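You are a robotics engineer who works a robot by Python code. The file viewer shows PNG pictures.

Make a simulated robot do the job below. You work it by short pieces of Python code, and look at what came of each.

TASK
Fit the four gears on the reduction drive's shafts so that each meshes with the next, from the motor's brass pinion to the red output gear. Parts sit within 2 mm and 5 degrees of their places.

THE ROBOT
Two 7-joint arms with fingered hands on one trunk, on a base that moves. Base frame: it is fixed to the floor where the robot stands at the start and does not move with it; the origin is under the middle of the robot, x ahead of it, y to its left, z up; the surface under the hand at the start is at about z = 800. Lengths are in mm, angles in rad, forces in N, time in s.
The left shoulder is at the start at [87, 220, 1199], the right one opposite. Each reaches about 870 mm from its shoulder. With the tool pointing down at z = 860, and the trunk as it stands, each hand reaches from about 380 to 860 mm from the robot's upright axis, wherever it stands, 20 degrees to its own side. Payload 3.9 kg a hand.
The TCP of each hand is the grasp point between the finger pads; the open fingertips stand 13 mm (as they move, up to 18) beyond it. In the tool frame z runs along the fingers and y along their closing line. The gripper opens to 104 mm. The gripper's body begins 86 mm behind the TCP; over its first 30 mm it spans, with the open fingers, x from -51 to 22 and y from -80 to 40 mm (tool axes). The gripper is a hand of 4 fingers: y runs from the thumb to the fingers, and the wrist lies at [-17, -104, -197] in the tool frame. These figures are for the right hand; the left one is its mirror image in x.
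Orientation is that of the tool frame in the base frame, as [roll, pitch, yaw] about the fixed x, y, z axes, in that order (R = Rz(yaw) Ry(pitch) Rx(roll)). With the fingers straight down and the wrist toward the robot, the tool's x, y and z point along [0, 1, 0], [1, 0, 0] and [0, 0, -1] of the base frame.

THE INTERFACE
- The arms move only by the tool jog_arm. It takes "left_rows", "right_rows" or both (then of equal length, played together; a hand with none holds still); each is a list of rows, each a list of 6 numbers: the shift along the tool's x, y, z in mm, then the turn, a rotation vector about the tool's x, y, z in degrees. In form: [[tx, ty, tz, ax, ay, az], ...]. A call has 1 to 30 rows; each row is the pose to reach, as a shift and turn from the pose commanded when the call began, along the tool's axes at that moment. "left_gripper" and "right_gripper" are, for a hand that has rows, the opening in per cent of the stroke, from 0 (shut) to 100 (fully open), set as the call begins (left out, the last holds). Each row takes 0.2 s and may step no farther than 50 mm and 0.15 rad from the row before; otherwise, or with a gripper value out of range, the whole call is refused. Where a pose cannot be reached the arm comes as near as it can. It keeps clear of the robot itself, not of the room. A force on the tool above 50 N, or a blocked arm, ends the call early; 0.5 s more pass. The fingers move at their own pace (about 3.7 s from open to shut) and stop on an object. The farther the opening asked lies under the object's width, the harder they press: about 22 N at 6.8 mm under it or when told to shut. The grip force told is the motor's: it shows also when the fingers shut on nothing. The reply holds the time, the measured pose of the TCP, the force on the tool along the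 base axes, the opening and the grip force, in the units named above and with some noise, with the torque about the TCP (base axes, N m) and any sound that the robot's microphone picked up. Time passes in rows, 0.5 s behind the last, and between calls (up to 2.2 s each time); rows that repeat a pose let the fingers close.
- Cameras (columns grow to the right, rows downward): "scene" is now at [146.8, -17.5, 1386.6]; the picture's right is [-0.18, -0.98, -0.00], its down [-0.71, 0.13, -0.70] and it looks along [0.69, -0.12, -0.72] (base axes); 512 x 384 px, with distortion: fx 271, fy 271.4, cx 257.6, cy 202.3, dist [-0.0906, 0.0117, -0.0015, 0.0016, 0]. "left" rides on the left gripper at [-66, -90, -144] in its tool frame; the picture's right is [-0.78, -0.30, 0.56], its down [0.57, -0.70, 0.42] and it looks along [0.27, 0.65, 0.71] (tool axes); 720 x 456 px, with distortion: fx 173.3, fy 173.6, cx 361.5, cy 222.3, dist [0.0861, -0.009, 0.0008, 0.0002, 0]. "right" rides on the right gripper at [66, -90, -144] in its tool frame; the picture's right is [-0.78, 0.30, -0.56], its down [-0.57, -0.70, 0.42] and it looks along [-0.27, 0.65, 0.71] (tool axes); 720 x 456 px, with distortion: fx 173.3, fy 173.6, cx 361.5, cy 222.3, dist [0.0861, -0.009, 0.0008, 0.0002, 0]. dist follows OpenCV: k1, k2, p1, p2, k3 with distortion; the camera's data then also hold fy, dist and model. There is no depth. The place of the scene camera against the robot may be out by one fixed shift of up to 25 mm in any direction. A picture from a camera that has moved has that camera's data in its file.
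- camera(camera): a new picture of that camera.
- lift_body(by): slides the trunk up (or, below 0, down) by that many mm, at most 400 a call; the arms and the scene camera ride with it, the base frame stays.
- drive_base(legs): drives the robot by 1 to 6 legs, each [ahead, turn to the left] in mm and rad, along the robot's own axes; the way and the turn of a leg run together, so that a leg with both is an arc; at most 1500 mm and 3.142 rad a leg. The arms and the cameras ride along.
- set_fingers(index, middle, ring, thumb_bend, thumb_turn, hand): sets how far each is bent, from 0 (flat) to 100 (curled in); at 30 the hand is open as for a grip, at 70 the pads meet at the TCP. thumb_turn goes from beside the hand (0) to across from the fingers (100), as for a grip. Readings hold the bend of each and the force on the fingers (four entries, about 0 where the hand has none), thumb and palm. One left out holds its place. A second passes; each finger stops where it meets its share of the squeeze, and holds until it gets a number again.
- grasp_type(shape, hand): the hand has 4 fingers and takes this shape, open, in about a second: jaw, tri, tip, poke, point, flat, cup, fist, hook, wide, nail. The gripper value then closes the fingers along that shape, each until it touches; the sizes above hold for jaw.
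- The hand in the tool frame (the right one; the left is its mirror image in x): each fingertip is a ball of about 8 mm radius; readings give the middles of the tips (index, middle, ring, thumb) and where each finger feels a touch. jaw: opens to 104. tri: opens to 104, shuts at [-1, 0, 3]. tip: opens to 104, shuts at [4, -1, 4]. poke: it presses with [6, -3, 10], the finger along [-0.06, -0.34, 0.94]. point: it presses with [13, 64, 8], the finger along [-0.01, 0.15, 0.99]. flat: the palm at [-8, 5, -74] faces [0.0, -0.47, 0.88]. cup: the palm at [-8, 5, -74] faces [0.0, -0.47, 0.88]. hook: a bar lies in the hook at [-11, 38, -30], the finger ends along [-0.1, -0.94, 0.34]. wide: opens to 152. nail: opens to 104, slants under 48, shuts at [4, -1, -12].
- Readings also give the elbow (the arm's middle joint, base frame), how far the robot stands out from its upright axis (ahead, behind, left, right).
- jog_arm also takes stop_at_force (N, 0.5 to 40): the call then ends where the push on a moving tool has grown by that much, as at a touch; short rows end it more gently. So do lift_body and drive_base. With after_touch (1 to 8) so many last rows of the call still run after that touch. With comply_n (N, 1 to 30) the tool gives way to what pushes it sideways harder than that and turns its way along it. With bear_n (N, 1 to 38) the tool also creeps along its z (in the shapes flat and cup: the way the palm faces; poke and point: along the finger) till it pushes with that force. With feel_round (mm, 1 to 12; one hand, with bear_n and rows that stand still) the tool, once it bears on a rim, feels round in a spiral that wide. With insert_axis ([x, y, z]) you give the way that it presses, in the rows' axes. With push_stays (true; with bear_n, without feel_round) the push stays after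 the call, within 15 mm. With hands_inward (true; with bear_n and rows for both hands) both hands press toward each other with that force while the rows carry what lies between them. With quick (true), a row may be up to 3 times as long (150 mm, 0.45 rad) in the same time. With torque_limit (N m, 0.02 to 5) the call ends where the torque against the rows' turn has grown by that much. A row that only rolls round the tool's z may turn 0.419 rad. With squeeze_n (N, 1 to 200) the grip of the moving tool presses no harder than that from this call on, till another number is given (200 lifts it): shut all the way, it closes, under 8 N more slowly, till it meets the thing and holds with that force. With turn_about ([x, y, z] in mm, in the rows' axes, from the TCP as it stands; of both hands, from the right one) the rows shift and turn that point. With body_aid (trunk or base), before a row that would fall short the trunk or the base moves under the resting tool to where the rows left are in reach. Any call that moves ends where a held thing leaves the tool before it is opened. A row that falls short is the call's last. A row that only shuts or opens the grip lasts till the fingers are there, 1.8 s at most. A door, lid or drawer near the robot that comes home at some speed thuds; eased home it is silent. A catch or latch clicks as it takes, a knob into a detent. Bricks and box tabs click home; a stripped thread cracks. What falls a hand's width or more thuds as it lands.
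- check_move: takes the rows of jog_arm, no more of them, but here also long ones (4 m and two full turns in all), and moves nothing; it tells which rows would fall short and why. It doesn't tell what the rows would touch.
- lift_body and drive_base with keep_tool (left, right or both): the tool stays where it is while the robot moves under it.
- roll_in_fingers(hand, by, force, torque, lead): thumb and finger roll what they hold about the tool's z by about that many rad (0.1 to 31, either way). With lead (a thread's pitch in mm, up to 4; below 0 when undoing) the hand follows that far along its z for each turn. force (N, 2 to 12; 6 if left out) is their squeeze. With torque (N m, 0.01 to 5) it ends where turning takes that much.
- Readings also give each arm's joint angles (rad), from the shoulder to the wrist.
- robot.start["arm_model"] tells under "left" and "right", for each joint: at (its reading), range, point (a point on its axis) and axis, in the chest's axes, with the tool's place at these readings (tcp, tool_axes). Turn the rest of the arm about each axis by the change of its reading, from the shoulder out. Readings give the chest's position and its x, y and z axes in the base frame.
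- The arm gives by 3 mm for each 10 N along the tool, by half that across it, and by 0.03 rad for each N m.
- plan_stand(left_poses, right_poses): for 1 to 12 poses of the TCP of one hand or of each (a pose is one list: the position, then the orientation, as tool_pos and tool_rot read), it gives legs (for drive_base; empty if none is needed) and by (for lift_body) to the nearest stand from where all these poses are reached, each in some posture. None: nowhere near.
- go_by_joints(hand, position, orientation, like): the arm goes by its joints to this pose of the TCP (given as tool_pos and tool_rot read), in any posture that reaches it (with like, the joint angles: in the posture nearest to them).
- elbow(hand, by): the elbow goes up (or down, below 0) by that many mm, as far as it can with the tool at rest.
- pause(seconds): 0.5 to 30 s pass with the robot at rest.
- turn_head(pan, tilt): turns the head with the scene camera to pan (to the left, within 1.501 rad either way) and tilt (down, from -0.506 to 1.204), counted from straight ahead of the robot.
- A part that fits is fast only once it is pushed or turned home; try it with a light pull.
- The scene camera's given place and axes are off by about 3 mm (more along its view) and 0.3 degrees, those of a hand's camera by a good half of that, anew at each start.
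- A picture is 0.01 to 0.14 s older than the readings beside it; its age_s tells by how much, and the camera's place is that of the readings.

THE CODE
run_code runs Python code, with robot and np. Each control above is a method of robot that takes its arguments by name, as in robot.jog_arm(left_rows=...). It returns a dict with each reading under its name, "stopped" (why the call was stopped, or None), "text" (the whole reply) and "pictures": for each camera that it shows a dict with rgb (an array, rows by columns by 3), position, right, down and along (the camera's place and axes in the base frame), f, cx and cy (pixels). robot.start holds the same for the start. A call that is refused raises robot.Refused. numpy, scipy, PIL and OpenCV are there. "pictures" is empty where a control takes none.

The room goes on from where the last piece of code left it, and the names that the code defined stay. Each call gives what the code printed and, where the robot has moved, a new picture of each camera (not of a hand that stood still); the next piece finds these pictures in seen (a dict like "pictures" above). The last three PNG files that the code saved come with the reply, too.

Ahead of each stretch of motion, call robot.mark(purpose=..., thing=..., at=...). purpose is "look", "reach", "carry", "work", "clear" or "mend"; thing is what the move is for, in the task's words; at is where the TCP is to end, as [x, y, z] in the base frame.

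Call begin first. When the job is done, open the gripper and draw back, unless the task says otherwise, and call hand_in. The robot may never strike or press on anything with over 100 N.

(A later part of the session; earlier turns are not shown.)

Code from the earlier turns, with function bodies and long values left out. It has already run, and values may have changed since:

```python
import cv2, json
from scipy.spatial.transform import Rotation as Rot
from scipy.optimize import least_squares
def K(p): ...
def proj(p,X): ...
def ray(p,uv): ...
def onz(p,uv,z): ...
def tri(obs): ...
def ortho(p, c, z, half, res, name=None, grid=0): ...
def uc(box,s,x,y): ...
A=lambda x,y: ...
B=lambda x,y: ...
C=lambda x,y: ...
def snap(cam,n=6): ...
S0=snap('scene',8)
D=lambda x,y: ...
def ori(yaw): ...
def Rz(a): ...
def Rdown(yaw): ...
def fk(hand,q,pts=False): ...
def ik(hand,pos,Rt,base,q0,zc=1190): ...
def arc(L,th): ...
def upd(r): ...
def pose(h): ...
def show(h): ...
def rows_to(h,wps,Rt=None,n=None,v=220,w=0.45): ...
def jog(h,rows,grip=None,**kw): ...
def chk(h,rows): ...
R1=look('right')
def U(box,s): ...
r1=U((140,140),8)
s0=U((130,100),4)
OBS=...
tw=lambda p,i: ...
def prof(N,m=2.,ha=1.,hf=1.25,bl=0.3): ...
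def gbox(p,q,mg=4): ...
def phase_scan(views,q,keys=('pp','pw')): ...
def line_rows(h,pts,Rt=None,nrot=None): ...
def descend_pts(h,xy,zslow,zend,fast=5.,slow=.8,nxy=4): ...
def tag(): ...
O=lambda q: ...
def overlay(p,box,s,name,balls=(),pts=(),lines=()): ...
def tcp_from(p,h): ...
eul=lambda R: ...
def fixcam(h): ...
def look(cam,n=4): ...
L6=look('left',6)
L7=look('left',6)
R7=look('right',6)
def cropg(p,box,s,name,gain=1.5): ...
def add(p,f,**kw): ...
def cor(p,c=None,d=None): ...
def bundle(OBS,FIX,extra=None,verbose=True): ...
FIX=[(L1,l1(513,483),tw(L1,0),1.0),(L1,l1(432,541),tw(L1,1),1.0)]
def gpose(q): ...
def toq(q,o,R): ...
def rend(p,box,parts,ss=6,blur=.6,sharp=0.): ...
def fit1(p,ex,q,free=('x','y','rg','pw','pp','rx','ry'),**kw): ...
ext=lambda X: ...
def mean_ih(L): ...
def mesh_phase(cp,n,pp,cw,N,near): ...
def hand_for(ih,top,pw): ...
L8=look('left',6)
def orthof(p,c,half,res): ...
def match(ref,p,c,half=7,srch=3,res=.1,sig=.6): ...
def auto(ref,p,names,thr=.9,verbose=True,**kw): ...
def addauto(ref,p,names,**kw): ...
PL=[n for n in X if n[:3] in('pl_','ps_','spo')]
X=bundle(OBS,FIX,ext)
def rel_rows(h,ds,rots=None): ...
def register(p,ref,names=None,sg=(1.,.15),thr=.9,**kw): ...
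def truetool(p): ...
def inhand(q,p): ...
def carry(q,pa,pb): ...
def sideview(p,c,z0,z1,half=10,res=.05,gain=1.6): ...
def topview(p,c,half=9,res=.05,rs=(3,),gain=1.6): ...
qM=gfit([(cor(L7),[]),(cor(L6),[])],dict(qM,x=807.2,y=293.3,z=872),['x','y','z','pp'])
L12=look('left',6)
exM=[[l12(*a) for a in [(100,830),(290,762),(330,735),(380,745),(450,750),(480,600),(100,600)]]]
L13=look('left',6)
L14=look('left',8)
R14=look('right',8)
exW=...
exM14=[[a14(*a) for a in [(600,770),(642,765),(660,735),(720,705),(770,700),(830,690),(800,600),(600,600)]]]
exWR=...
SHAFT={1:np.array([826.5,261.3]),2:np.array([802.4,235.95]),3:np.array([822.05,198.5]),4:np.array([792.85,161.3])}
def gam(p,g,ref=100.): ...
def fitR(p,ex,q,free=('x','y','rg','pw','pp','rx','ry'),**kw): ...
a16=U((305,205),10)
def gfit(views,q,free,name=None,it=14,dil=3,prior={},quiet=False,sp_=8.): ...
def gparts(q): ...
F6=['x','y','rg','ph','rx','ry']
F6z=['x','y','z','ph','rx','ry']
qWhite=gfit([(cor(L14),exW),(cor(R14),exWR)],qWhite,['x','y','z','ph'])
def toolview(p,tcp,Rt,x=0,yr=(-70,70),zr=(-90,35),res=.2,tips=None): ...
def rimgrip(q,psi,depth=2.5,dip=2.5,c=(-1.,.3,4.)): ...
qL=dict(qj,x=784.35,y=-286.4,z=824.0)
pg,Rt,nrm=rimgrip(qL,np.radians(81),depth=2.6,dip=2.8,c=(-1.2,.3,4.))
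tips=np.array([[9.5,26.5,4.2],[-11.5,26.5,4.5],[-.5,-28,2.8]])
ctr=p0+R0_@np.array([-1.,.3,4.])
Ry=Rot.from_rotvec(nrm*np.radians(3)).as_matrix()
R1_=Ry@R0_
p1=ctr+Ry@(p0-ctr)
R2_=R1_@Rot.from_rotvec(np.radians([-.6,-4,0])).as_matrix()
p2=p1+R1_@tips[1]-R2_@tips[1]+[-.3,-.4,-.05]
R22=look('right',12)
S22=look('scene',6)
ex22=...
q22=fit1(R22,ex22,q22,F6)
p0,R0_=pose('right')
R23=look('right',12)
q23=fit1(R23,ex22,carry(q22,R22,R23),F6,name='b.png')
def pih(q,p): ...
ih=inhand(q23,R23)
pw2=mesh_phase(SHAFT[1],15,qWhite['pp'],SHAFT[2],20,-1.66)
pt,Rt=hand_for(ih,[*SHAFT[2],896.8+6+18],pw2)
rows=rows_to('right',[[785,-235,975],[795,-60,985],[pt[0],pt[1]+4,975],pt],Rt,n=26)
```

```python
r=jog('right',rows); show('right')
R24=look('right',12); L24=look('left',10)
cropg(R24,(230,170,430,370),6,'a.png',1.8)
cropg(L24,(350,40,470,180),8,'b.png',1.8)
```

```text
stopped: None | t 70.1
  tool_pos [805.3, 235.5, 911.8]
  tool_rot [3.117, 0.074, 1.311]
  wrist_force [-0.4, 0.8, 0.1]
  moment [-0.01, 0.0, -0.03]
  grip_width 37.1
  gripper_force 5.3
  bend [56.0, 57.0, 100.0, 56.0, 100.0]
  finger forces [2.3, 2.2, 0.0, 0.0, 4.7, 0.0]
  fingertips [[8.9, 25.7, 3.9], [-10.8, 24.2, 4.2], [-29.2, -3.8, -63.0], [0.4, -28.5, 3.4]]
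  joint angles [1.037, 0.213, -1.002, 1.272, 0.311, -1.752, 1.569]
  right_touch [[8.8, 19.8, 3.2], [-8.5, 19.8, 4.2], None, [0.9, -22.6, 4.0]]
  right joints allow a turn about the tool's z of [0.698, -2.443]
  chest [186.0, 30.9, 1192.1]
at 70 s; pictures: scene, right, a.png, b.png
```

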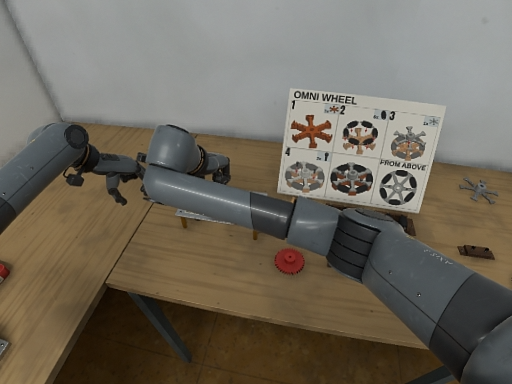

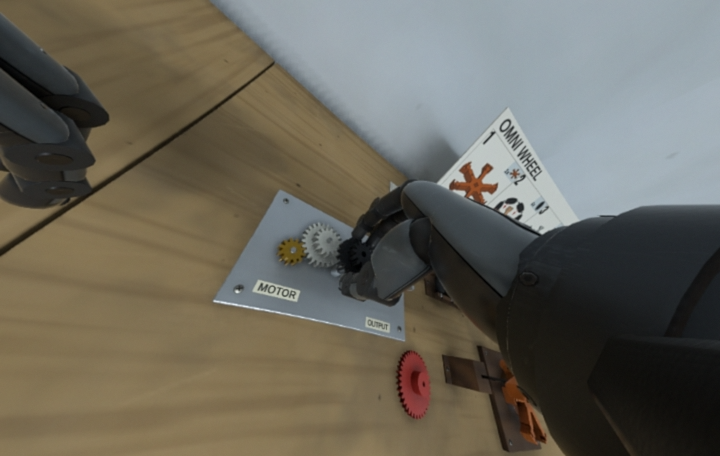

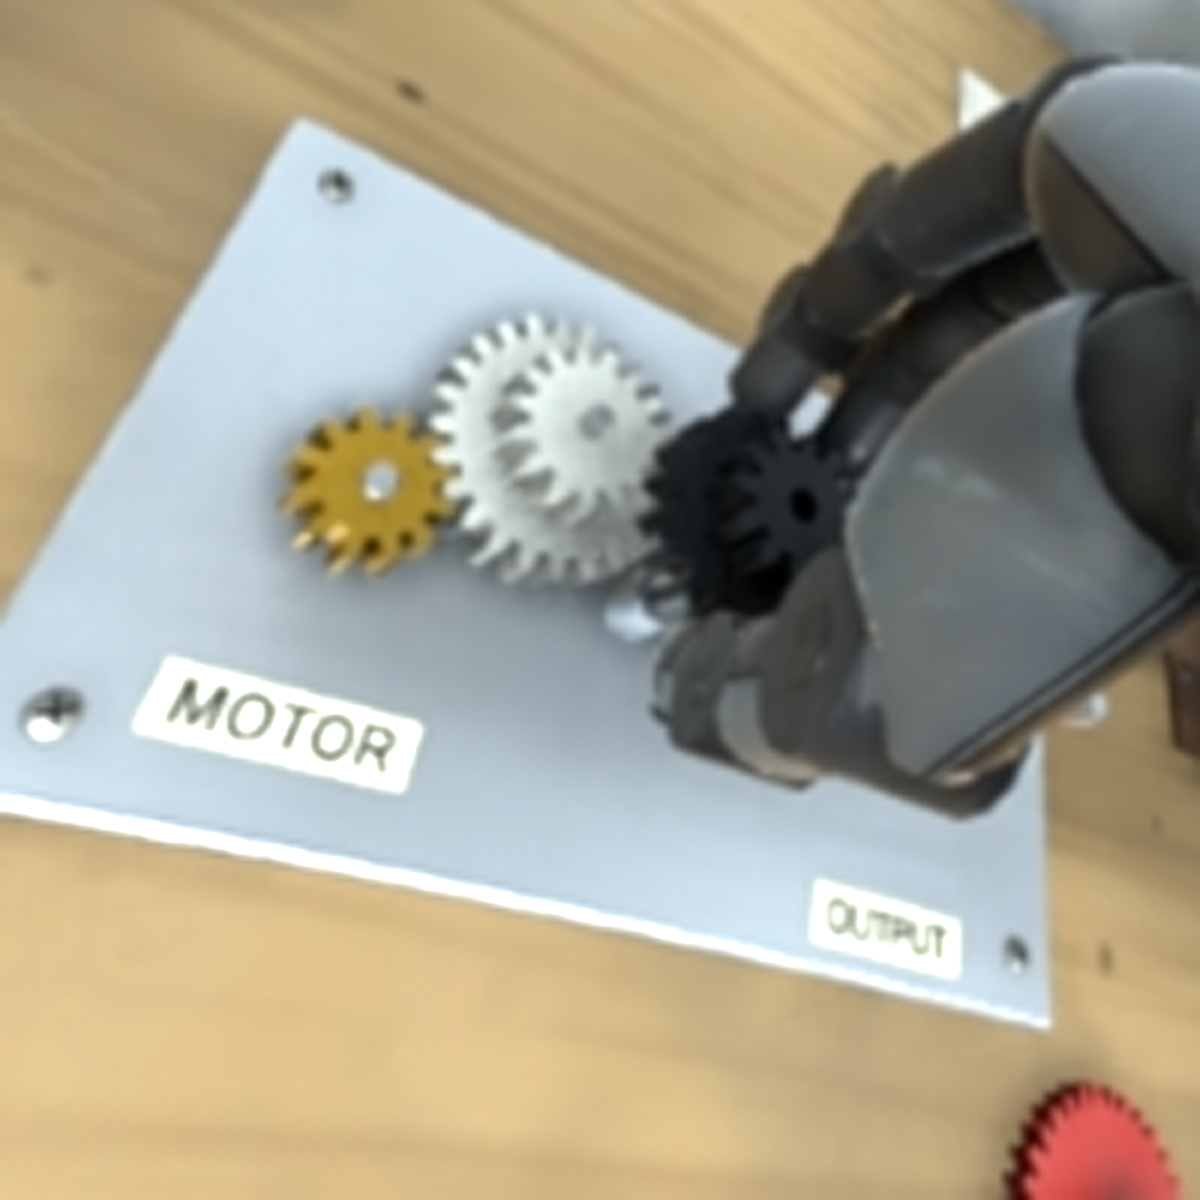

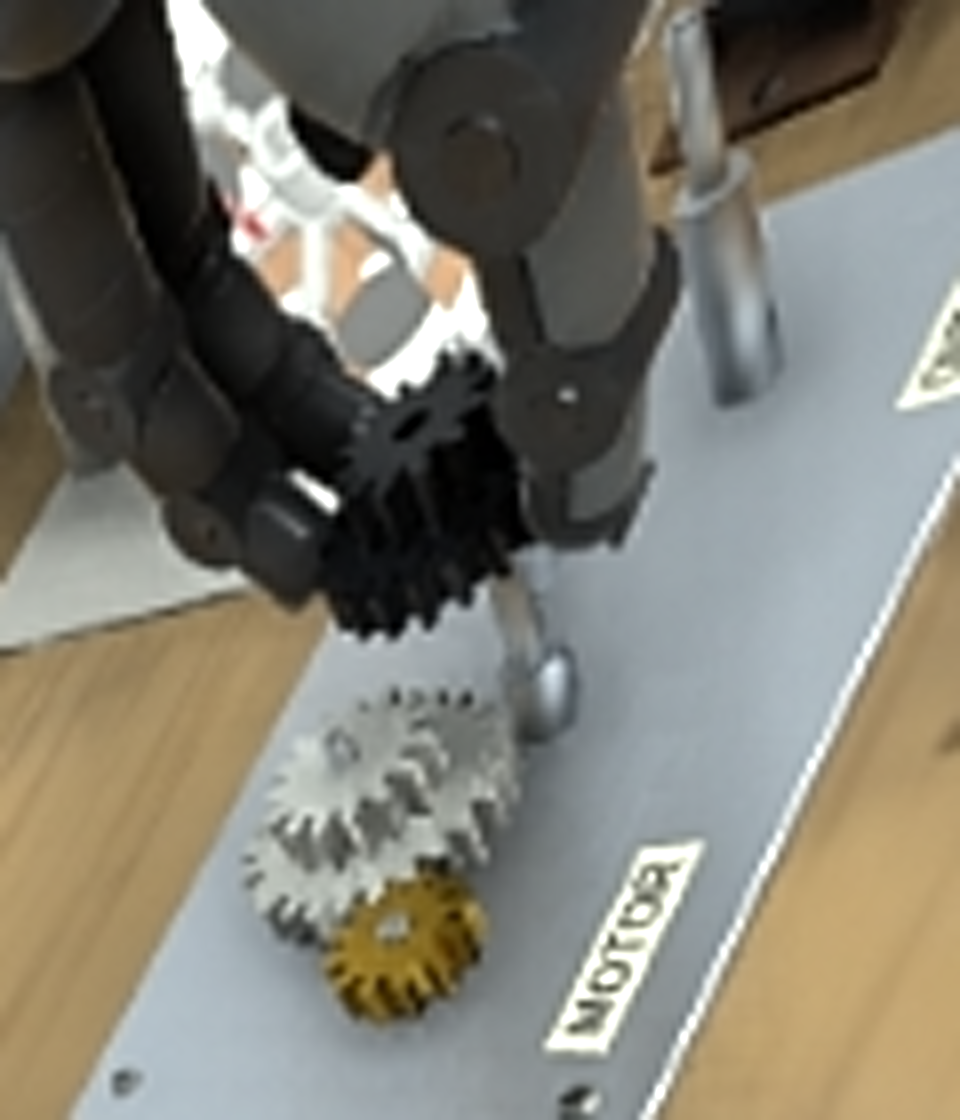

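```python
b24=U((350,40),8); a24=U((230,170),6)
zp=X['pl_nr'][2]
LAB={'pl_A':(770.3,301),'pl_B':(769.3,281),'pl_C':(756.6,173),'pl_D':(755.6,153)}
for n,c in LAB.items(): X[n]=np.array([*c,zp]); OBS[n]=[(L8,proj(cor(L8),X[n]))]
register(R24,L8,names=PL+list(LAB),srch=6,sig=.8,thr=.85); register(L24,L8,names=PL+list(LAB),srch=5,sig=1.,thr=.85)
for p in (L6,L7,L12,L13,L14,R14,R24): addauto(L8,p,list(LAB),half=(7.5,13),sig=.8,thr=.8)
addauto(L8,R24,['ps_nl','ps_nr','pl_nl','pl_nr'],sig=.8,thr=.85)
add(R24,a24,ps_fl=(337,186),pl_fl=(300,115),spot6=(410,92))
exWR24=[[a24(*a) for a in [(380,400),(425,420),(432,460),(460,505),(440,560),(380,560)]],[a24(*a) for a in [(680,420),(640,470),(635,545),(600,590),(700,650),(760,500)]]]
exMR24=[[a24(*a) for a in [(425,380),(422,425),(432,462),(455,510),(500,540),(520,380)]]]
qM0=dict(qM,x=807.2,y=293.2,z=872.4,hs=1.8,rb=2.8,pp=.468,hp=8.)
def obs_from(p,ex,q): 
    f=fit1(p,ex,q,['x','y','ph']); return (p,proj(cor(p),O(f)))
OBS['mot']=[obs_from(p,ex,qM0) for p,ex in ((L6,[]),(L7,[]),(L12,exM),(L14,exM14),(R24,exMR24),(R7,[]))]
OBS['wht']=[obs_from(p,ex,qWhite) for p,ex in ((L14,exW),(R14,exWR),(R24,exWR24))]
for k,c in (('t2',(802.6,236.1,896.2)),('t3',(822.45,198.55,906.2)),('t4',(792.9,161.2,916.2))):
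    OBS['T'+k[1]]=[(p,proj(cor(p),c)) for p in (L12,L13)]
for k,u,rt,z in (('t2',.15,(-.84,-.54),896.7),('t3',.65,(-.85,-.53),906.8),('t4',-.05,(-.91,-.41),917.0)):
    OBS['T'+k[1]].append((L14,proj(cor(L14),[*(X[k][:2]+u*np.array(rt)),z])))
for n in ['pl_o1','pl_o2','pl_o3','pl_o4','pl_m1','pl_m2','pl_m3','pl_m4']: OBS[n]=[o for o in OBS[n] if o[0] is not L14]
ext=lambda X:[(X['white'][2]-X['spot1'][2]-18)/.7,(X['white'][2]-817.8)/.7,(X['wht'][2]-X['mot'][2]-10)/.2,(X['T3'][2]-X['T2'][2]-10)/.1,(X['T4'][2]-X['T3'][2]-10)/.1,(X['T2'][2]-X['wht'][2]-14)/.4]
X=bundle(OBS,FIX,ext,verbose=False)
for n in ['mot','wht','T2','T3','T4','t1','t2','t3','t4']+list(LAB)+['ps_fl','ps_nl','pl_fl','pl_nl']: print(n,X[n],[round(float(np.linalg.norm(proj(cor(p),X[n])-uv)),2) for p,uv in OBS[n]])
v=[X[k] for k in ['mot','wht','T2','T3','T4']]; print([np.linalg.norm((v[i+1]-v[i])[:2]) for i in range(4)],R24['d'],L14['d'])
```

```text
reg R 10 pts [-4.336 -2.026  0.231  0.158 -0.249 -0.101] rms px 0.20
reg L 7 pts [-0.376  0.274  0.788  0.201  0.019 -0.22 ] rms px 1.24
  pl_A 0.795 [ 0.3 -0.3];  pl_B 0.773 [0.4 0. ];  pl_C 0.812 [0.8 0. ];  pl_D 0.806 [0.7 0.3];
  pl_A 0.954 [ 0.1 -0.2];  pl_B 0.941 [ 0.  -0.1];  pl_C 0.923 [ 0.1 -0.1];  pl_D 0.968 [0.1 0. ];
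  pl_A 0.982 [0.  0.1];  pl_B 0.973 [0. 0.];  pl_C 0.981 [0.  0.1];  pl_D 0.987 [0. 0.];
  pl_A 0.986 [0.  0.1];  pl_B 0.985 [-0.1  0. ];  pl_C 0.98 [0.  0.1];  pl_D 0.986 [0. 0.];
  pl_A 0.841 [ 0.6 -1.2];  pl_B 0.815 [ 0.5 -1.2];  pl_C 0.799 [ 0.5 -1.1];  pl_D 0.869 [ 0.4 -0.4];
  pl_A 0.65 [ 0.4 -0.7];  pl_B 0.667 [0.4 0.7];  pl_C 0.784 [ 0.4 -0.5];  pl_D 0.817 [0.4 0.9];
  pl_A 0.758 [ 0.1 -0.4];  pl_B 0.66 [ 0.1 -0.3];  pl_C 0.886 [ 0.  -0.2];  pl_D 0.907 [0. 0.];
  ps_nl 0.888 [0.4 0.1];  ps_nr 0.932 [-0.2  0.1];  pl_nl 0.958 [-0.3 -0.1];  pl_nr 0.959 [ 0.1 -0.1];
L rms 2.84 z=872.40 pw=0.009 x=807.162(0.093) y=293.028(0.092) ph=0.000(0.007)
L rms 2.76 z=872.40 pw=0.006 x=807.059(0.065) y=293.189(0.065) ph=0.000(0.005)
L rms 4.54 z=872.40 pw=-0.010 x=807.142(0.078) y=293.046(0.121) ph=0.000(0.009)
L rms 3.29 z=872.40 pw=-0.008 x=807.337(0.125) y=292.309(0.131) ph=0.000(0.009)
R rms 3.79 z=872.40 pw=0.004 x=806.856(0.053) y=293.143(0.052) ph=0.000(0.004)
R rms 3.16 z=872.40 pw=0.005 x=806.869(0.105) y=293.073(0.113) ph=0.000(0.008)
L rms 4.60 z=882.72 pw=0.535 x=826.466(0.059) y=261.217(0.061) ph=0.000(0.003)
R rms 4.12 z=882.72 pw=0.531 x=826.547(0.057) y=261.288(0.056) ph=0.000(0.003)
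R rms 3.59 z=882.72 pw=0.531 x=826.066(0.039) y=261.732(0.031) ph=0.000(0.002)
L [-0.033  1.166  1.024  0.005  0.014  0.101] +- [0.658 0.635 0.839 0.074 0.083 0.075]
R [ 0.297  1.123 -2.515  0.364  0.07   0.043] +- [0.889 0.821 0.932 0.099 0.084 0.074]
S [ 2.108  5.768  9.037  0.096 -0.105  0.113] +- [2.867 3.254 2.484 0.234 0.202 0.13 ]
mot [804.623 292.113 873.468] [0.05, 0.1, 0.1, 0.02, 0.06, 0.13]
wht [824.086 260.587 883.461] [0.13, 0.13, 0.1]
T2 [800.17  235.244 897.634] [0.08, 0.12, 0.29]
T3 [819.769 197.879 907.668] [0.07, 0.03, 0.13]
T4 [790.514 160.883 917.692] [0.07, 0.01, 0.29]
t1 [823.807 260.408 887.06 ] [0.16, 0.24, 0.05, 0.08, 0.53]
t2 [800.236 235.494 895.875] [0.3, 0.66, 0.71, 0.21, 1.51, 0.59]
t3 [820.089 197.888 906.776] [0.47, 0.51, 0.48, 0.35, 0.28, 0.29, 0.24]
t4 [790.504 160.877 916.813] [0.19, 0.36, 0.13, 0.6, 0.2, 0.12, 0.4]
pl_A [768.015 299.91  862.429] [0.02, 0.12, 0.09, 0.08, 0.13]
pl_B [766.983 279.961 862.426] [0.06, 0.01, 0.05, 0.08, 0.14]
pl_C [754.498 172.567 862.426] [0.04, 0.33, 0.05, 0.13, 0.09, 0.14]
pl_D [753.505 152.69  862.436] [0.02, 0.21, 0.07, 0.08, 0.08, 0.1, 0.2, 0.07]
ps_fl [863.695 315.002 862.947] [0.12, 0.11, 0.21, 0.16, 0.08, 0.17]
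ps_nl [764.11  319.714 862.937] [0.27, 0.48, 0.17, 0.14, 0.26, 0.14, 0.13, 0.24, 0.15, 0.16, 0.42]
pl_fl [875.316 325.591 862.406] [0.37, 0.32, 0.55, 0.3]
pl_nl [753.267 331.416 862.394] [0.11, 0.05, 0.28, 0.34, 0.28, 0.2, 0.18, 0.52]
[np.float64(37.05021288934291), np.float64(34.84587439124076), np.float64(42.19318684439743), np.float64(47.16536294535424)] [-0.449 -0.134 -0.093  0.044  0.007 -0.123] [-0.213  0.013  0.079  0.031  0.073 -0.04 ]
at 70 s; pictures: none, as the robot has not moved
```

```python
SHAFT={1:X['wht'][:2].copy(),2:np.array([800.07,235.15]),3:X['T3'][:2]+[-.05,0],4:X['T4'][:2].copy()}
ZS=883.5  # seated top of the first gear; tips at ZS+4.1 (+10 per stage)
qWhite.update(x=X['wht'][0],y=X['wht'][1],z=X['wht'][2]); qM0.update(x=X['mot'][0],y=X['mot'][1],z=X['mot'][2])
def register2(p,ref,pts,sg=(1.,.15),thr=.9,half=7,srch=4,sig=.7):
    p['d']=np.array(ref.get('d',np.zeros(6))); Xs=[];uv=[]
    for c in pts:
        u,s,d=match(ref,p,c,half=half,srch=srch,sig=sig)
        if s>thr: Xs.append(c); uv.append(u)
    Xs=np.array(Xs); uv=np.array(uv); d0=p['d']
    s=least_squares(lambda d:np.r_[((proj(cor(p,None,d),Xs)-uv)/.12).ravel(),(d-d0)/([sg[0]]*3+[sg[1]]*3)],d0,loss='soft_l1',f_scale=1.5)
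    p['d']=s.x; print('reg',p['cam'],len(Xs),'pts',s.x,'median px %.2f'%(np.median(np.abs(s.fun[:-6]))*.12))
REFP=[X[k] for k in list(LAB)+['ps_fl','ps_nl','ps_nr','pl_fl','pl_nl','pl_nr','mot']]
register2(L24,L14,REFP+[X['T4'],X['T4']-[0,0,22.5],X['wht']])
exL24=[[b24(*a) for a in [(300,380),(375,385),(372,410),(345,450),(340,500),(322,545),(325,590),(250,650)]],[b24(*a) for a in [(488,330),(495,410),(520,470),(522,535),(490,580),(500,640),(620,640),(620,330)]]]
q24=fit1(R24,ex22,carry(q23,R23,R24),F6); pih(q24,R24)
ql=fit1(L24,exL24,q24,['x','y']); ql=fit1(L24,exL24,ql,F6)
qj=gfit([(cor(R24),ex22),(cor(L24),exL24)],q24,['x','y','z']); qj=gfit([(cor(R24),ex22),(cor(L24),exL24)],qj,F6z,'a.png'); pih(qj,R24)
print(tri([(cor(R24),proj(cor(R24),O(q24))),(cor(L24),proj(cor(L24),O(ql)))]))
def report(q,k,N,prev,n):
    o,R=gpose(q); b=o-(q['hp']+q['hw'])*R[:,2]
    print('bottom',b,'to shaft',SHAFT[k]-b[:2],'over tip %.2f'%(b[2]-(ZS+4.1+10*(k-1))),'over seat %.2f'%(b[2]-(ZS-18+10*(k-1))),'turn deg %.2f'%np.degrees(mesh_phase(SHAFT[k-1],n,prev['pp'],SHAFT[k],N,q['pw'])-q['pw']))
qWhite=gfit([(cor(L14),exW),(cor(R24),exWR24)],qWhite,['x','y','z','pw','pp'])
for q in (q24,ql,qj): report(q,2,20,qWhite,15)
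q24=qj
```

```text
reg L 11 pts [ 0.625  0.198  0.057  0.056  0.019 -0.095] median px 0.06
R rms 2.68 z=920.83 pw=-1.687 x=804.441(0.140) y=237.106(0.164) rg=0.000(0.985) ph=0.000(0.006) rx=-0.031(0.016) ry=-0.001(0.011)
   in tool [ 0.212 -0.781 -9.349] axis [-0.043  0.016 -0.999] turn 171.75 tip depth under top [13.2 12.7 13.2]
L rms 5.93 z=920.83 pw=-1.687 x=804.260(0.109) y=237.597(0.174)
L rms 5.99 z=922.16 pw=-1.706 x=803.025(0.187) y=239.325(0.189) rg=0.000(1.771) ph=0.000(0.011) rx=-0.036(0.015) ry=0.020(0.017)
RL rms 4.46 z=919.86 pw=-1.687 x=805.156(0.096) y=236.351(0.127) z=919.859(0.108)
RL rms 4.34 z=920.83 pw=-1.696 x=804.378(0.128) y=237.280(0.134) z=920.835(0.131) ph=0.000(0.006) rx=-0.035(0.008) ry=0.005(0.011)
   in tool [ 0.363 -0.886 -9.367] axis [-0.038  0.021 -0.999] turn 172.23 tip depth under top [13.  12.6 13.3]
(array([804.386, 237.239, 920.986]), [array([-0.011, -0.034]), array([ 0.027, -0.018])])
LR rms 3.83 z=883.37 pw=0.534 x=824.093(0.038) y=260.639(0.029) z=883.370(0.040) pw=0.534(0.001) pp=0.783(0.002)
bottom [804.453 236.551 902.839] to shaft [-4.383 -1.401] over tip 5.24 over seat 27.34 turn deg 0.65
bottom [802.671 238.684 904.179] to shaft [-2.601 -3.534] over tip 6.58 over seat 28.68 turn deg 1.69
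bottom [804.283 236.652 902.846] to shaft [-4.213 -1.502] over tip 5.25 over seat 27.35 turn deg 1.14
at 70 s; pictures: a.png
```

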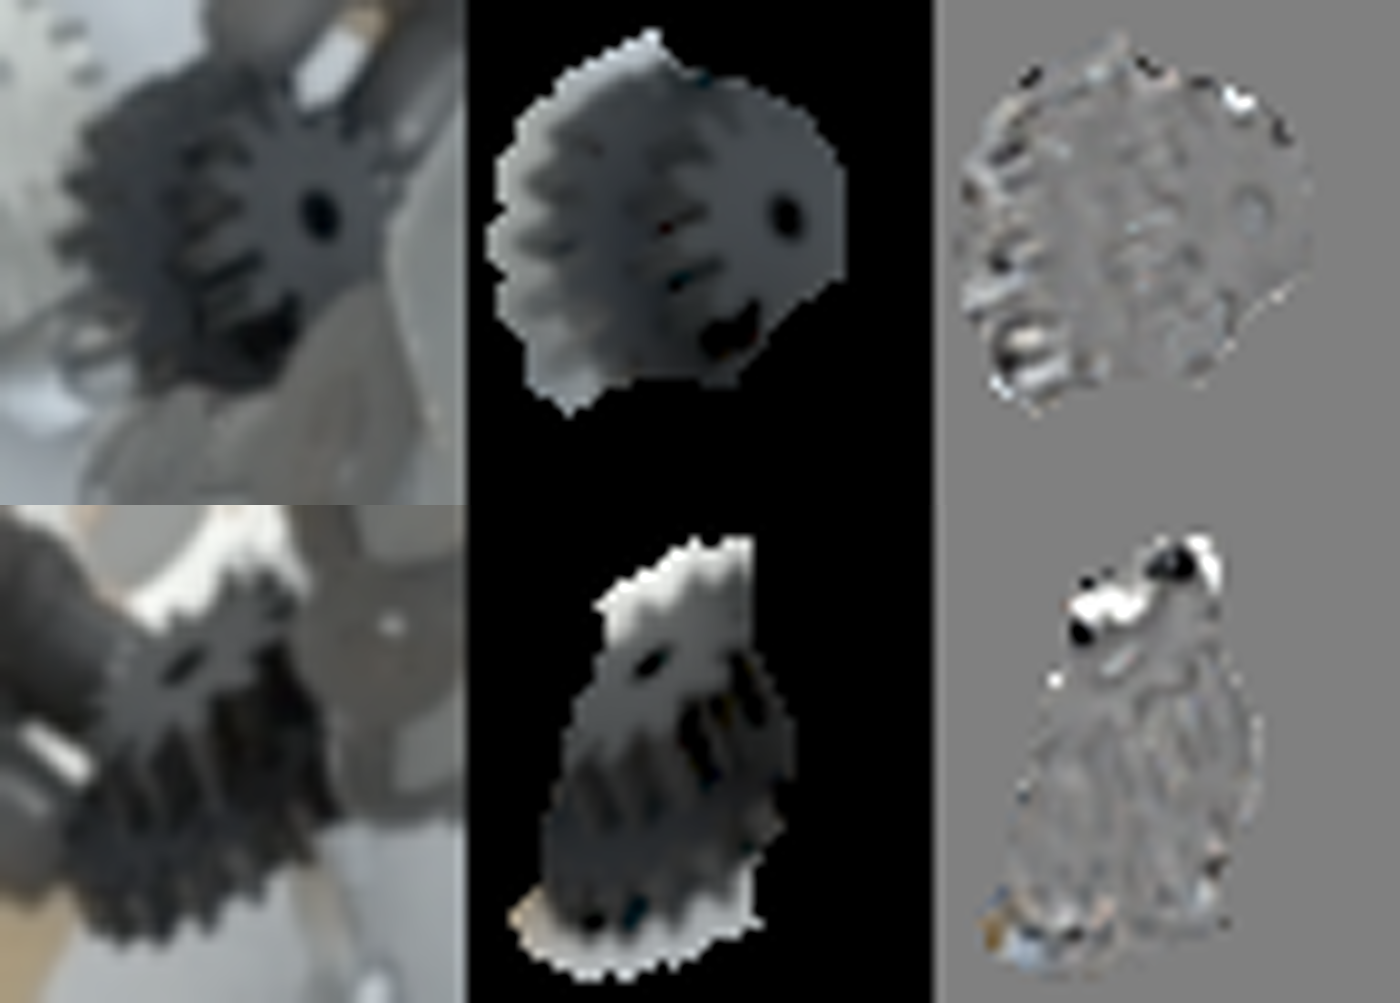

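```python
def pivot(q,p,depth=18):
    o,R=inhand(q,p); return [float(x) for x in o-depth*R[:,2]]
d=np.array([-4.28,-1.45,-3.3]); rv=np.array([.03,-.003,np.radians(.9)])
us=[.2,.55,.85,1,1]; uz=[.1,.3,.55,.8,1]
r=jog('right',rel_rows('right',[d*[u,u,z] for u,z in zip(us,uz)],[rv*u for u in us]),turn_about=pivot(q24,R24)); show('right')
def both(qprev,Rprev,Lprev,exR,exL,exLfix=[],name='a.png',free=F6z):
    Rn=look('right',12); Ln=look('left',10)
    register2(Rn,Rprev,REFP,srch=5,sg=(2.,.2),thr=.93); register2(Ln,L14,REFP+[X['T4'],X['T4']-[0,0,22.5]],thr=.93)
    q=carry(qprev,Rprev,Rn); dv=proj(cor(Ln),O(q))-proj(cor(Lprev),O(qprev)); exL=[np.array(e)+dv for e in exL]
    vs=[(cor(Rn),exR),(cor(Ln),exL+exLfix)]
    q=gfit(vs,q,['x','y','z'],quiet=True); q=gfit(vs,q,free,name); pih(q,Rn)
    return q,Rn,Ln,exL
exL24b=exL24+[[b24(*a) for a in [(340,410),(385,402),(420,382),(445,360),(470,355),(510,360),(510,280),(340,280)]]]
q25,R25,L25,exL25=both(q24,R24,L24,ex22,exL24b); report(q25,2,20,qWhite,15)
report(carry(q24,R24,R25),2,20,qWhite,15)
cropg(L25,(350,40,470,180),8,'b.png',1.8)
```

```text
stopped: None | t 71.2
  tool_pos [801.3, 234.9, 907.7]
  tool_rot [3.122, 0.051, 1.325]
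  wrist_force [0.5, 0.0, -0.7]
  moment [-0.02, 0.02, 0.0]
  grip_width 37.1
  gripper_force 4.8
  bend [56.0, 57.0, 100.0, 56.0, 100.0]
  finger forces [2.3, 2.1, 0.1, 0.0, 4.7, 0.1]
  fingertips [[8.9, 25.7, 3.9], [-10.8, 24.2, 4.2], [-29.2, -3.8, -63.0], [0.4, -28.5, 3.4]]
  joint angles [1.005, 0.234, -0.997, 1.323, 0.298, -1.74, 1.574]
  right_touch [[9.3, 19.8, 2.8], [-9.1, 20.0, 4.4], None, [-0.4, -22.1, 3.3]]
  right joints allow a turn about the tool's z of [0.873, -2.443]
  chest [186.2, 30.8, 1192.1]
reg R 9 pts [ 0.608  0.358 -0.15  -0.089 -0.133  0.053] median px 0.05
reg L 9 pts [ 0.677  0.239  0.188  0.026  0.028 -0.101] median px 0.10
RL rms 3.95 z=916.69 pw=-1.658 x=801.507(0.140) y=234.159(0.137) z=916.693(0.134) ph=0.000(0.007) rx=0.007(0.012) ry=0.012(0.012)
   in tool [-0.295  0.376 -8.317] axis [-0.056  0.035 -0.998] turn 170.99 tip depth under top [11.8 11.1 12.7]
bottom [801.297 234.279 898.694] to shaft [-1.227  0.871] over tip 1.09 over seat 23.19 turn deg -1.05
bottom [800.387 234.891 899.681] to shaft [-0.317  0.259] over tip 2.08 over seat 24.18 turn deg 0.21
at 71 s; pictures: scene, right, a.png, b.png
```

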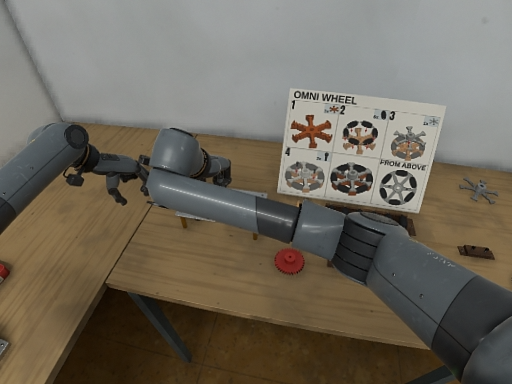

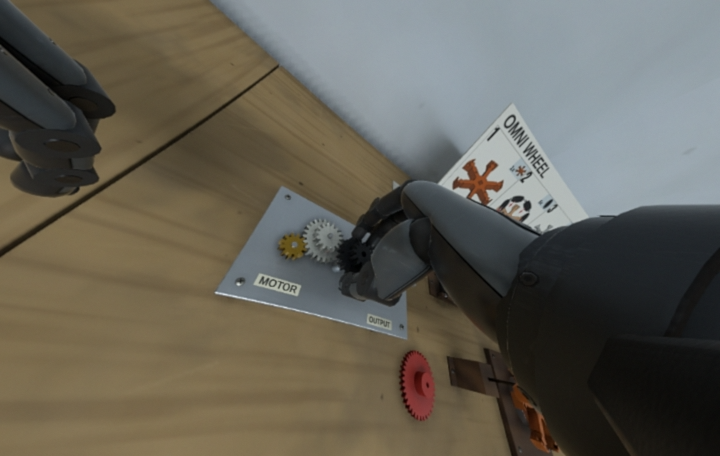

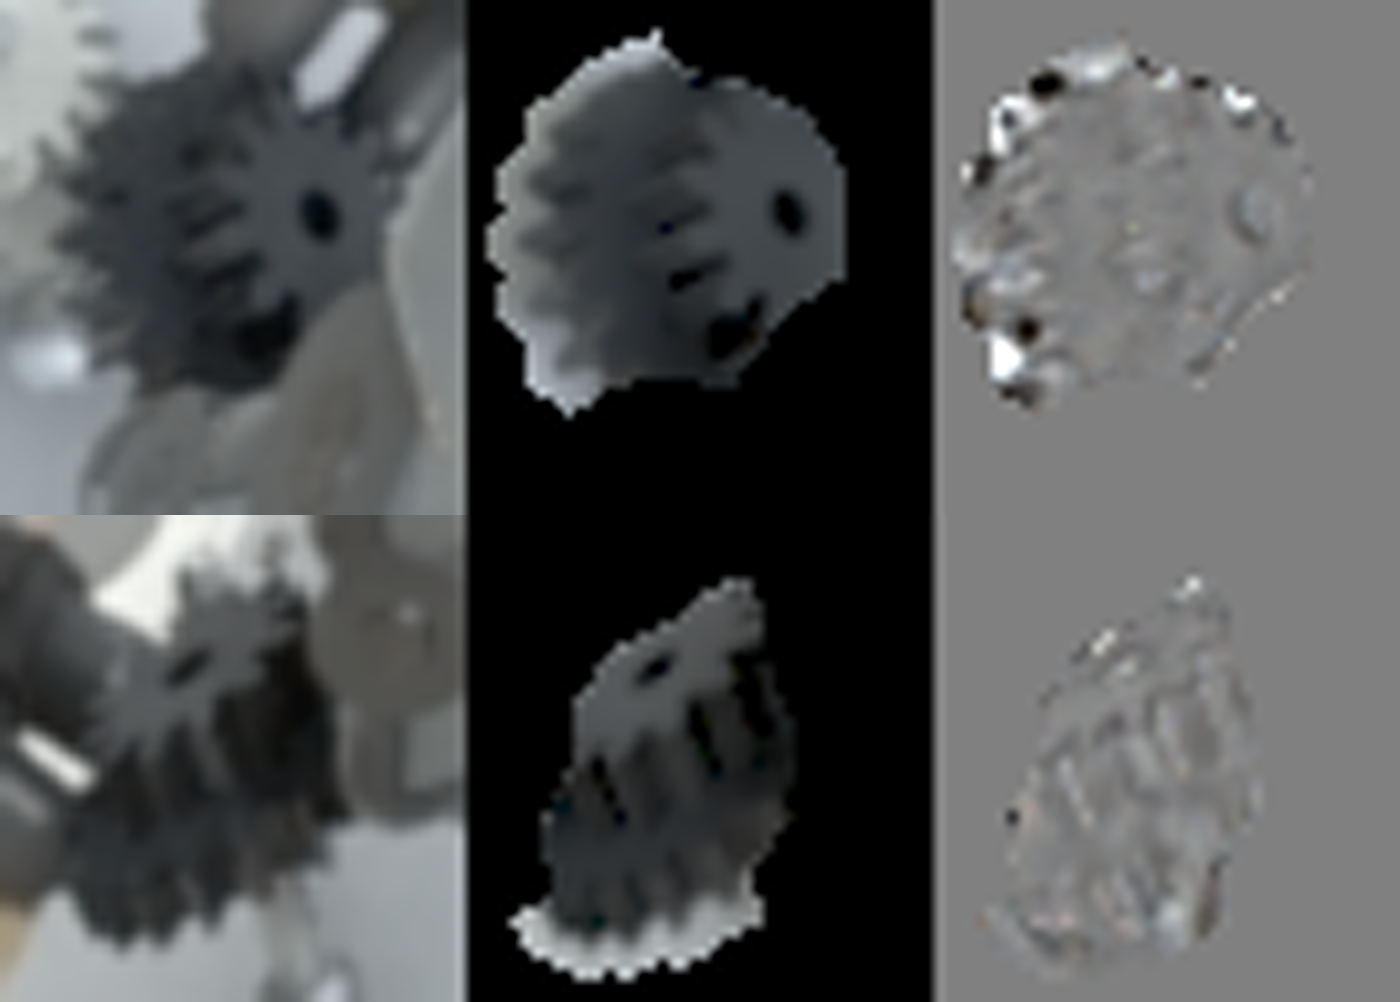

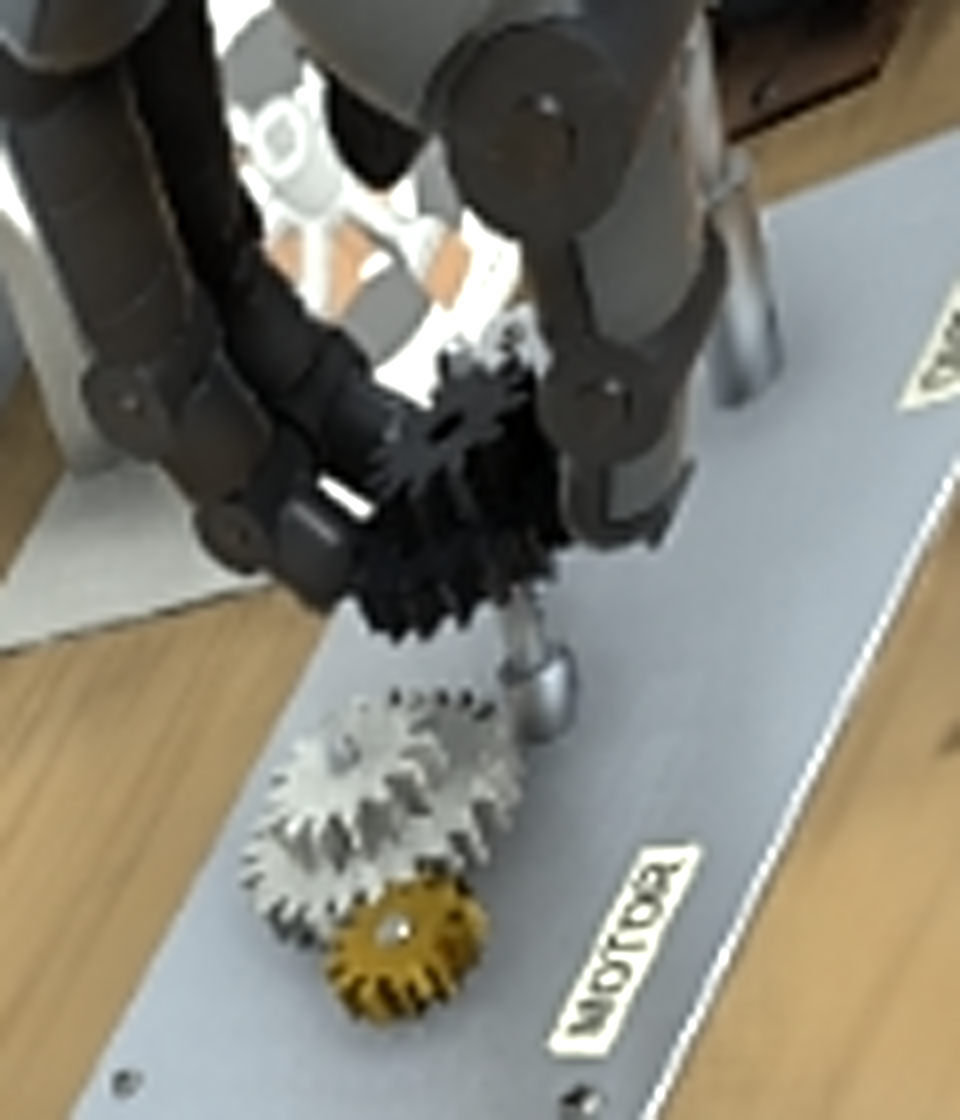

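```python
_dil=cv2.dilate
def inner(p,q,ex,er=1.6):
    # exclusion polygons that leave only the gear's interior
    box=gbox(p,q,6); x0,y0,x1,y1=box
    F=rend(p,box,gparts(q),blur=0); m=(F[...,0]<.05).astype(np.uint8)
    for e in ex: cv2.fillPoly(m,[np.round((np.array(e)-[x0,y0])*16).astype(np.int32)],0,8,4)
    m=cv2.distanceTransform(m,cv2.DIST_L2,3)>er
    return [[(x+x0-.1,y+y0-.1),(x+x0+.1,y+y0-.1),(x+x0+.1,y+y0+.1)] for y,x in zip(*np.nonzero(~m))]
def bore(p,q):
    c=cor(p); o=O(q); I=orthof(c,o,6,.1).mean(2); I=(np.maximum(I,0)/100)**2.2
    yy,xx=np.mgrid[-60:61,-60:61]*.1; cx=cy=0
    for _ in range(6):
        rr=np.hypot(xx-cx,yy-cy); ring=(rr>4.5)&(rr<5.6); A=np.c_[np.ones(ring.sum()),xx[ring],yy[ring]]; k=np.linalg.lstsq(A,I[ring],rcond=None)[0]
        w=np.clip(1-I/(k[0]+k[1]*xx+k[2]*yy)-.15,0,1)*(rr<4.5); cx=(w*xx).sum()/w.sum(); cy=(w*yy).sum()/w.sum()
    return c,proj(c,o+[-cy,-cx,0])
def refit(q,Rn,Ln,exR,exL,name=None,free=F6z):
    for _ in range(2):
        vs=[(cor(Rn),inner(cor(Rn),q,exR)),(cor(Ln),inner(cor(Ln),q,exL))]
        q=gfit(vs,q,free,name if _ else None,quiet=not _)
    pih(q,Rn); print('bore',tri([bore(Rn,q),bore(Ln,q)])); return q
qa=refit(q24,R24,L24,ex22,exL24); report(qa,2,20,qWhite,15); report(carry(qa,R24,R25),2,20,qWhite,15)
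qb=refit(q25,R25,L25,ex22,exL25[:2],'a.png'); report(qb,2,20,qWhite,15)
```

```text
RL rms 0.52 z=920.42 pw=-1.686 x=804.919(0.064) y=236.901(0.065) z=920.423(0.058) ph=0.000(0.005) rx=-0.010(0.006) ry=0.034(0.006)
   in tool [ 0.168 -0.276 -8.925] axis [-0.055  0.054 -0.997] turn 171.69 tip depth under top [11.8 11.2 13.8]
bore (array([804.816, 236.929, 920.375]), [array([0.004, 0.013]), array([-0.011,  0.007])])
bottom [804.316 236.727 902.434] to shaft [-4.246 -1.577] over tip 4.83 over seat 26.93 turn deg 0.58
bottom [800.42  234.974 899.27 ] to shaft [-0.35   0.176] over tip 1.67 over seat 23.77 turn deg -0.36
RL rms 0.64 z=917.34 pw=-1.660 x=800.937(0.054) y=234.853(0.072) z=917.336(0.064) ph=0.000(0.006) rx=0.020(0.008) ry=0.018(0.008)
   in tool [ 0.206 -0.33  -9.004] axis [-0.067  0.044 -0.997] turn 171.14 tip depth under top [12.3 11.3 13.6]
bore (array([800.914, 234.842, 917.217]), [array([-0.005, -0.024]), array([ 0.019, -0.01 ])])
bottom [800.611 235.205 899.343] to shaft [-0.541 -0.055] over tip 1.74 over seat 23.84 turn deg -0.92
at 71 s; pictures: a.png
```

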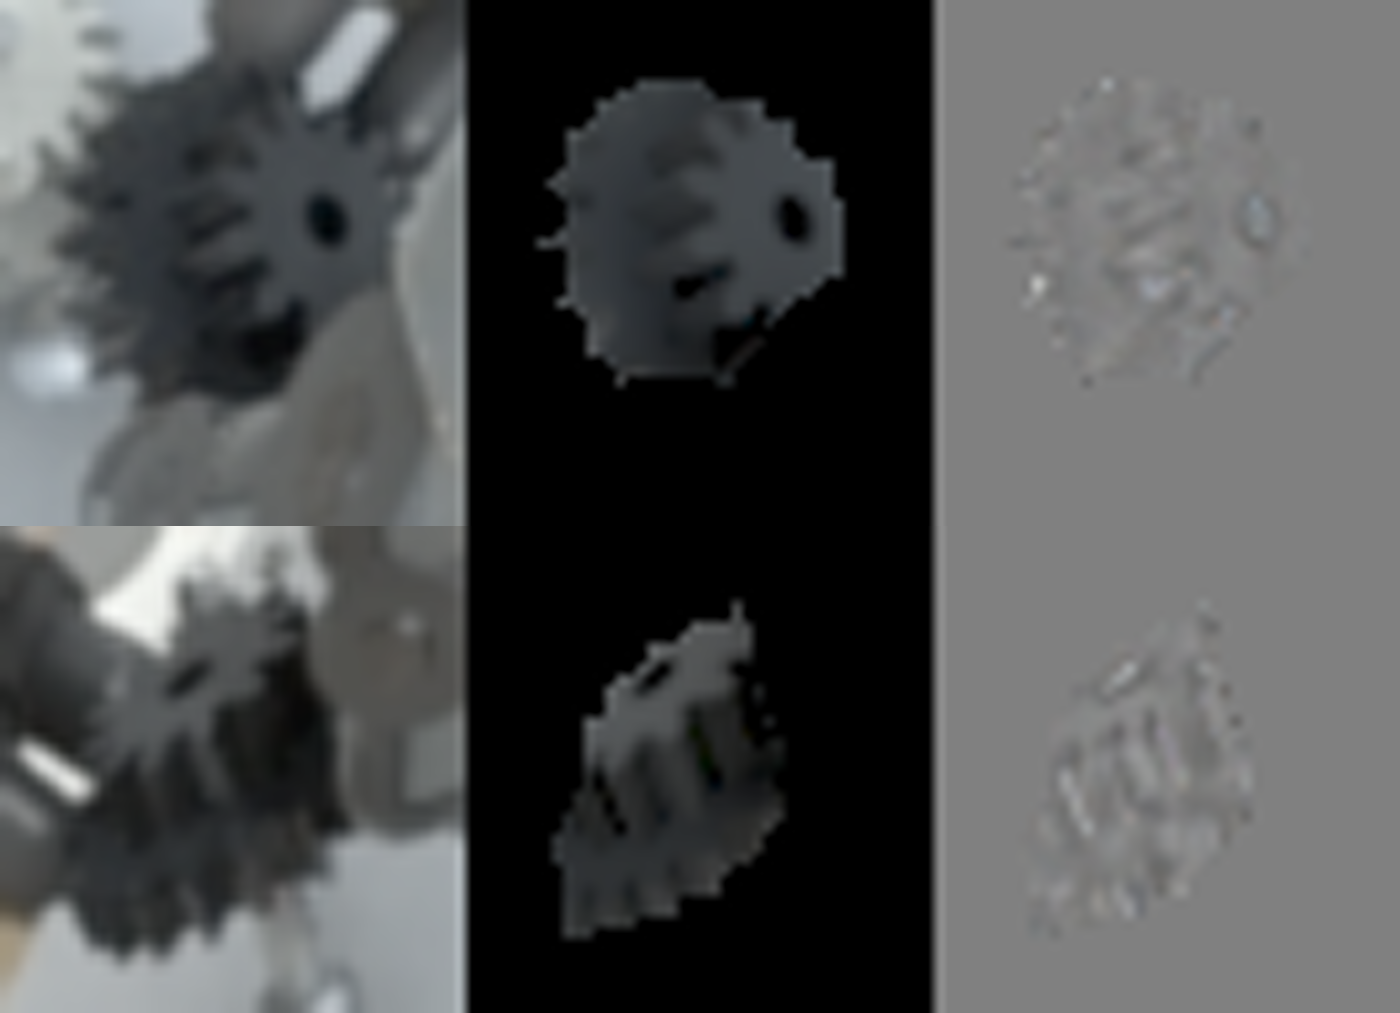

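```python
q25=dict(qb,rx=.012,ry=.018)
robot.mark(purpose='work',thing='black gear onto the second shaft',at=[801,235,891])
e=np.array([-.53,.08]); rv=np.array([-.008,-.012,np.radians(-.5)])
zs=np.r_[.2,.5,.9,1.3,1.7,2.1,2.5,3,3.6,4.4,4.4+1.15*np.arange(1,12)]
us=np.minimum(1,(np.arange(len(zs))+1)/3)
r=jog('right',rel_rows('right',[[*(e*u),-z] for u,z in zip(us,zs)],[rv*u for u in us]),turn_about=pivot(q25,R25),stop_at_force=2.5); show('right')
def both(qprev,Rprev,Lprev,exR,exL,exLfix=[],name=None,free=F6z):
    Rn=look('right',12); Ln=look('left',10)
    register2(Rn,Rprev,REFP,srch=5,sg=(2.,.2),thr=.93); register2(Ln,L14,REFP+[X['T4'],X['T4']-[0,0,22.5]],thr=.93)
    q=carry(qprev,Rprev,Rn); dv=proj(cor(Ln),O(q))-proj(cor(Lprev),O(qprev)); exL=[np.array(e)+dv for e in exL]
    print('carried',O(q),round(q['rx'],3),round(q['ry'],3),round(q['pw'],3))
    return refit(q,Rn,Ln,exR,exL+exLfix,name,free),Rn,Ln,exL
q26,R26,L26,exL26=both(q25,R25,L25,ex22,exL25[:2]); report(q26,2,20,qWhite,15)
cropg(L26,(350,40,470,180),8,'b.png',1.8); cropg(R26,(270,195,400,315),8,'a.png',1.8)
```

```text
stopped: None | t 75.7
  tool_pos [801.4, 235.1, 891.2]
  tool_rot [3.105, 0.055, 1.316]
  wrist_force [-1.2, -0.4, 0.4]
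  moment [-0.01, 0.01, 0.02]
  grip_width 37.4
  gripper_force 4.8
  bend [56.0, 56.0, 100.0, 55.0, 100.0]
  finger forces [2.0, 2.0, 0.0, 0.0, 4.7, 0.0]
  fingertips [[8.9, 25.7, 3.9], [-11.7, 26.5, 4.6], [-29.2, -3.8, -63.0], [0.4, -28.5, 3.4]]
  joint angles [0.99, 0.218, -1.023, 1.292, 0.271, -1.716, 1.599]
  right_touch [[8.9, 20.4, 4.3], [-8.9, 20.5, 4.5], None, [0.7, -21.9, 3.0]]
  right joints allow a turn about the tool's z of [0.873, -2.443]
  chest [185.9, 30.7, 1192.1]
reg R 9 pts [-0.403  1.295 -0.456 -0.247 -0.192 -0.048] median px 0.03
reg L 8 pts [ 0.802  0.239  0.191  0.034  0.053 -0.083] median px 0.10
carried [800.318 235.752 900.243] 0.004 -0.001 -1.668
RL rms 2.06 z=900.25 pw=-1.655 x=800.407(0.185) y=236.024(0.221) z=900.249(0.231) ph=0.000(0.019) rx=0.063(0.024) ry=0.023(0.022)
   in tool [ 0.491 -0.311 -9.025] axis [-0.11   0.08  -0.991] turn 170.51 tip depth under top [11.6 10.  14.6]
bore (array([801.61 , 234.434, 900.09 ]), [array([0.02 , 0.111]), array([-0.086,  0.037])])
bottom [799.985 237.16  882.29 ] to shaft [ 0.085 -2.01 ] over tip -15.31 over seat 6.79 turn deg -1.23
at 76 s; pictures: scene, right, b.png, a.png
```

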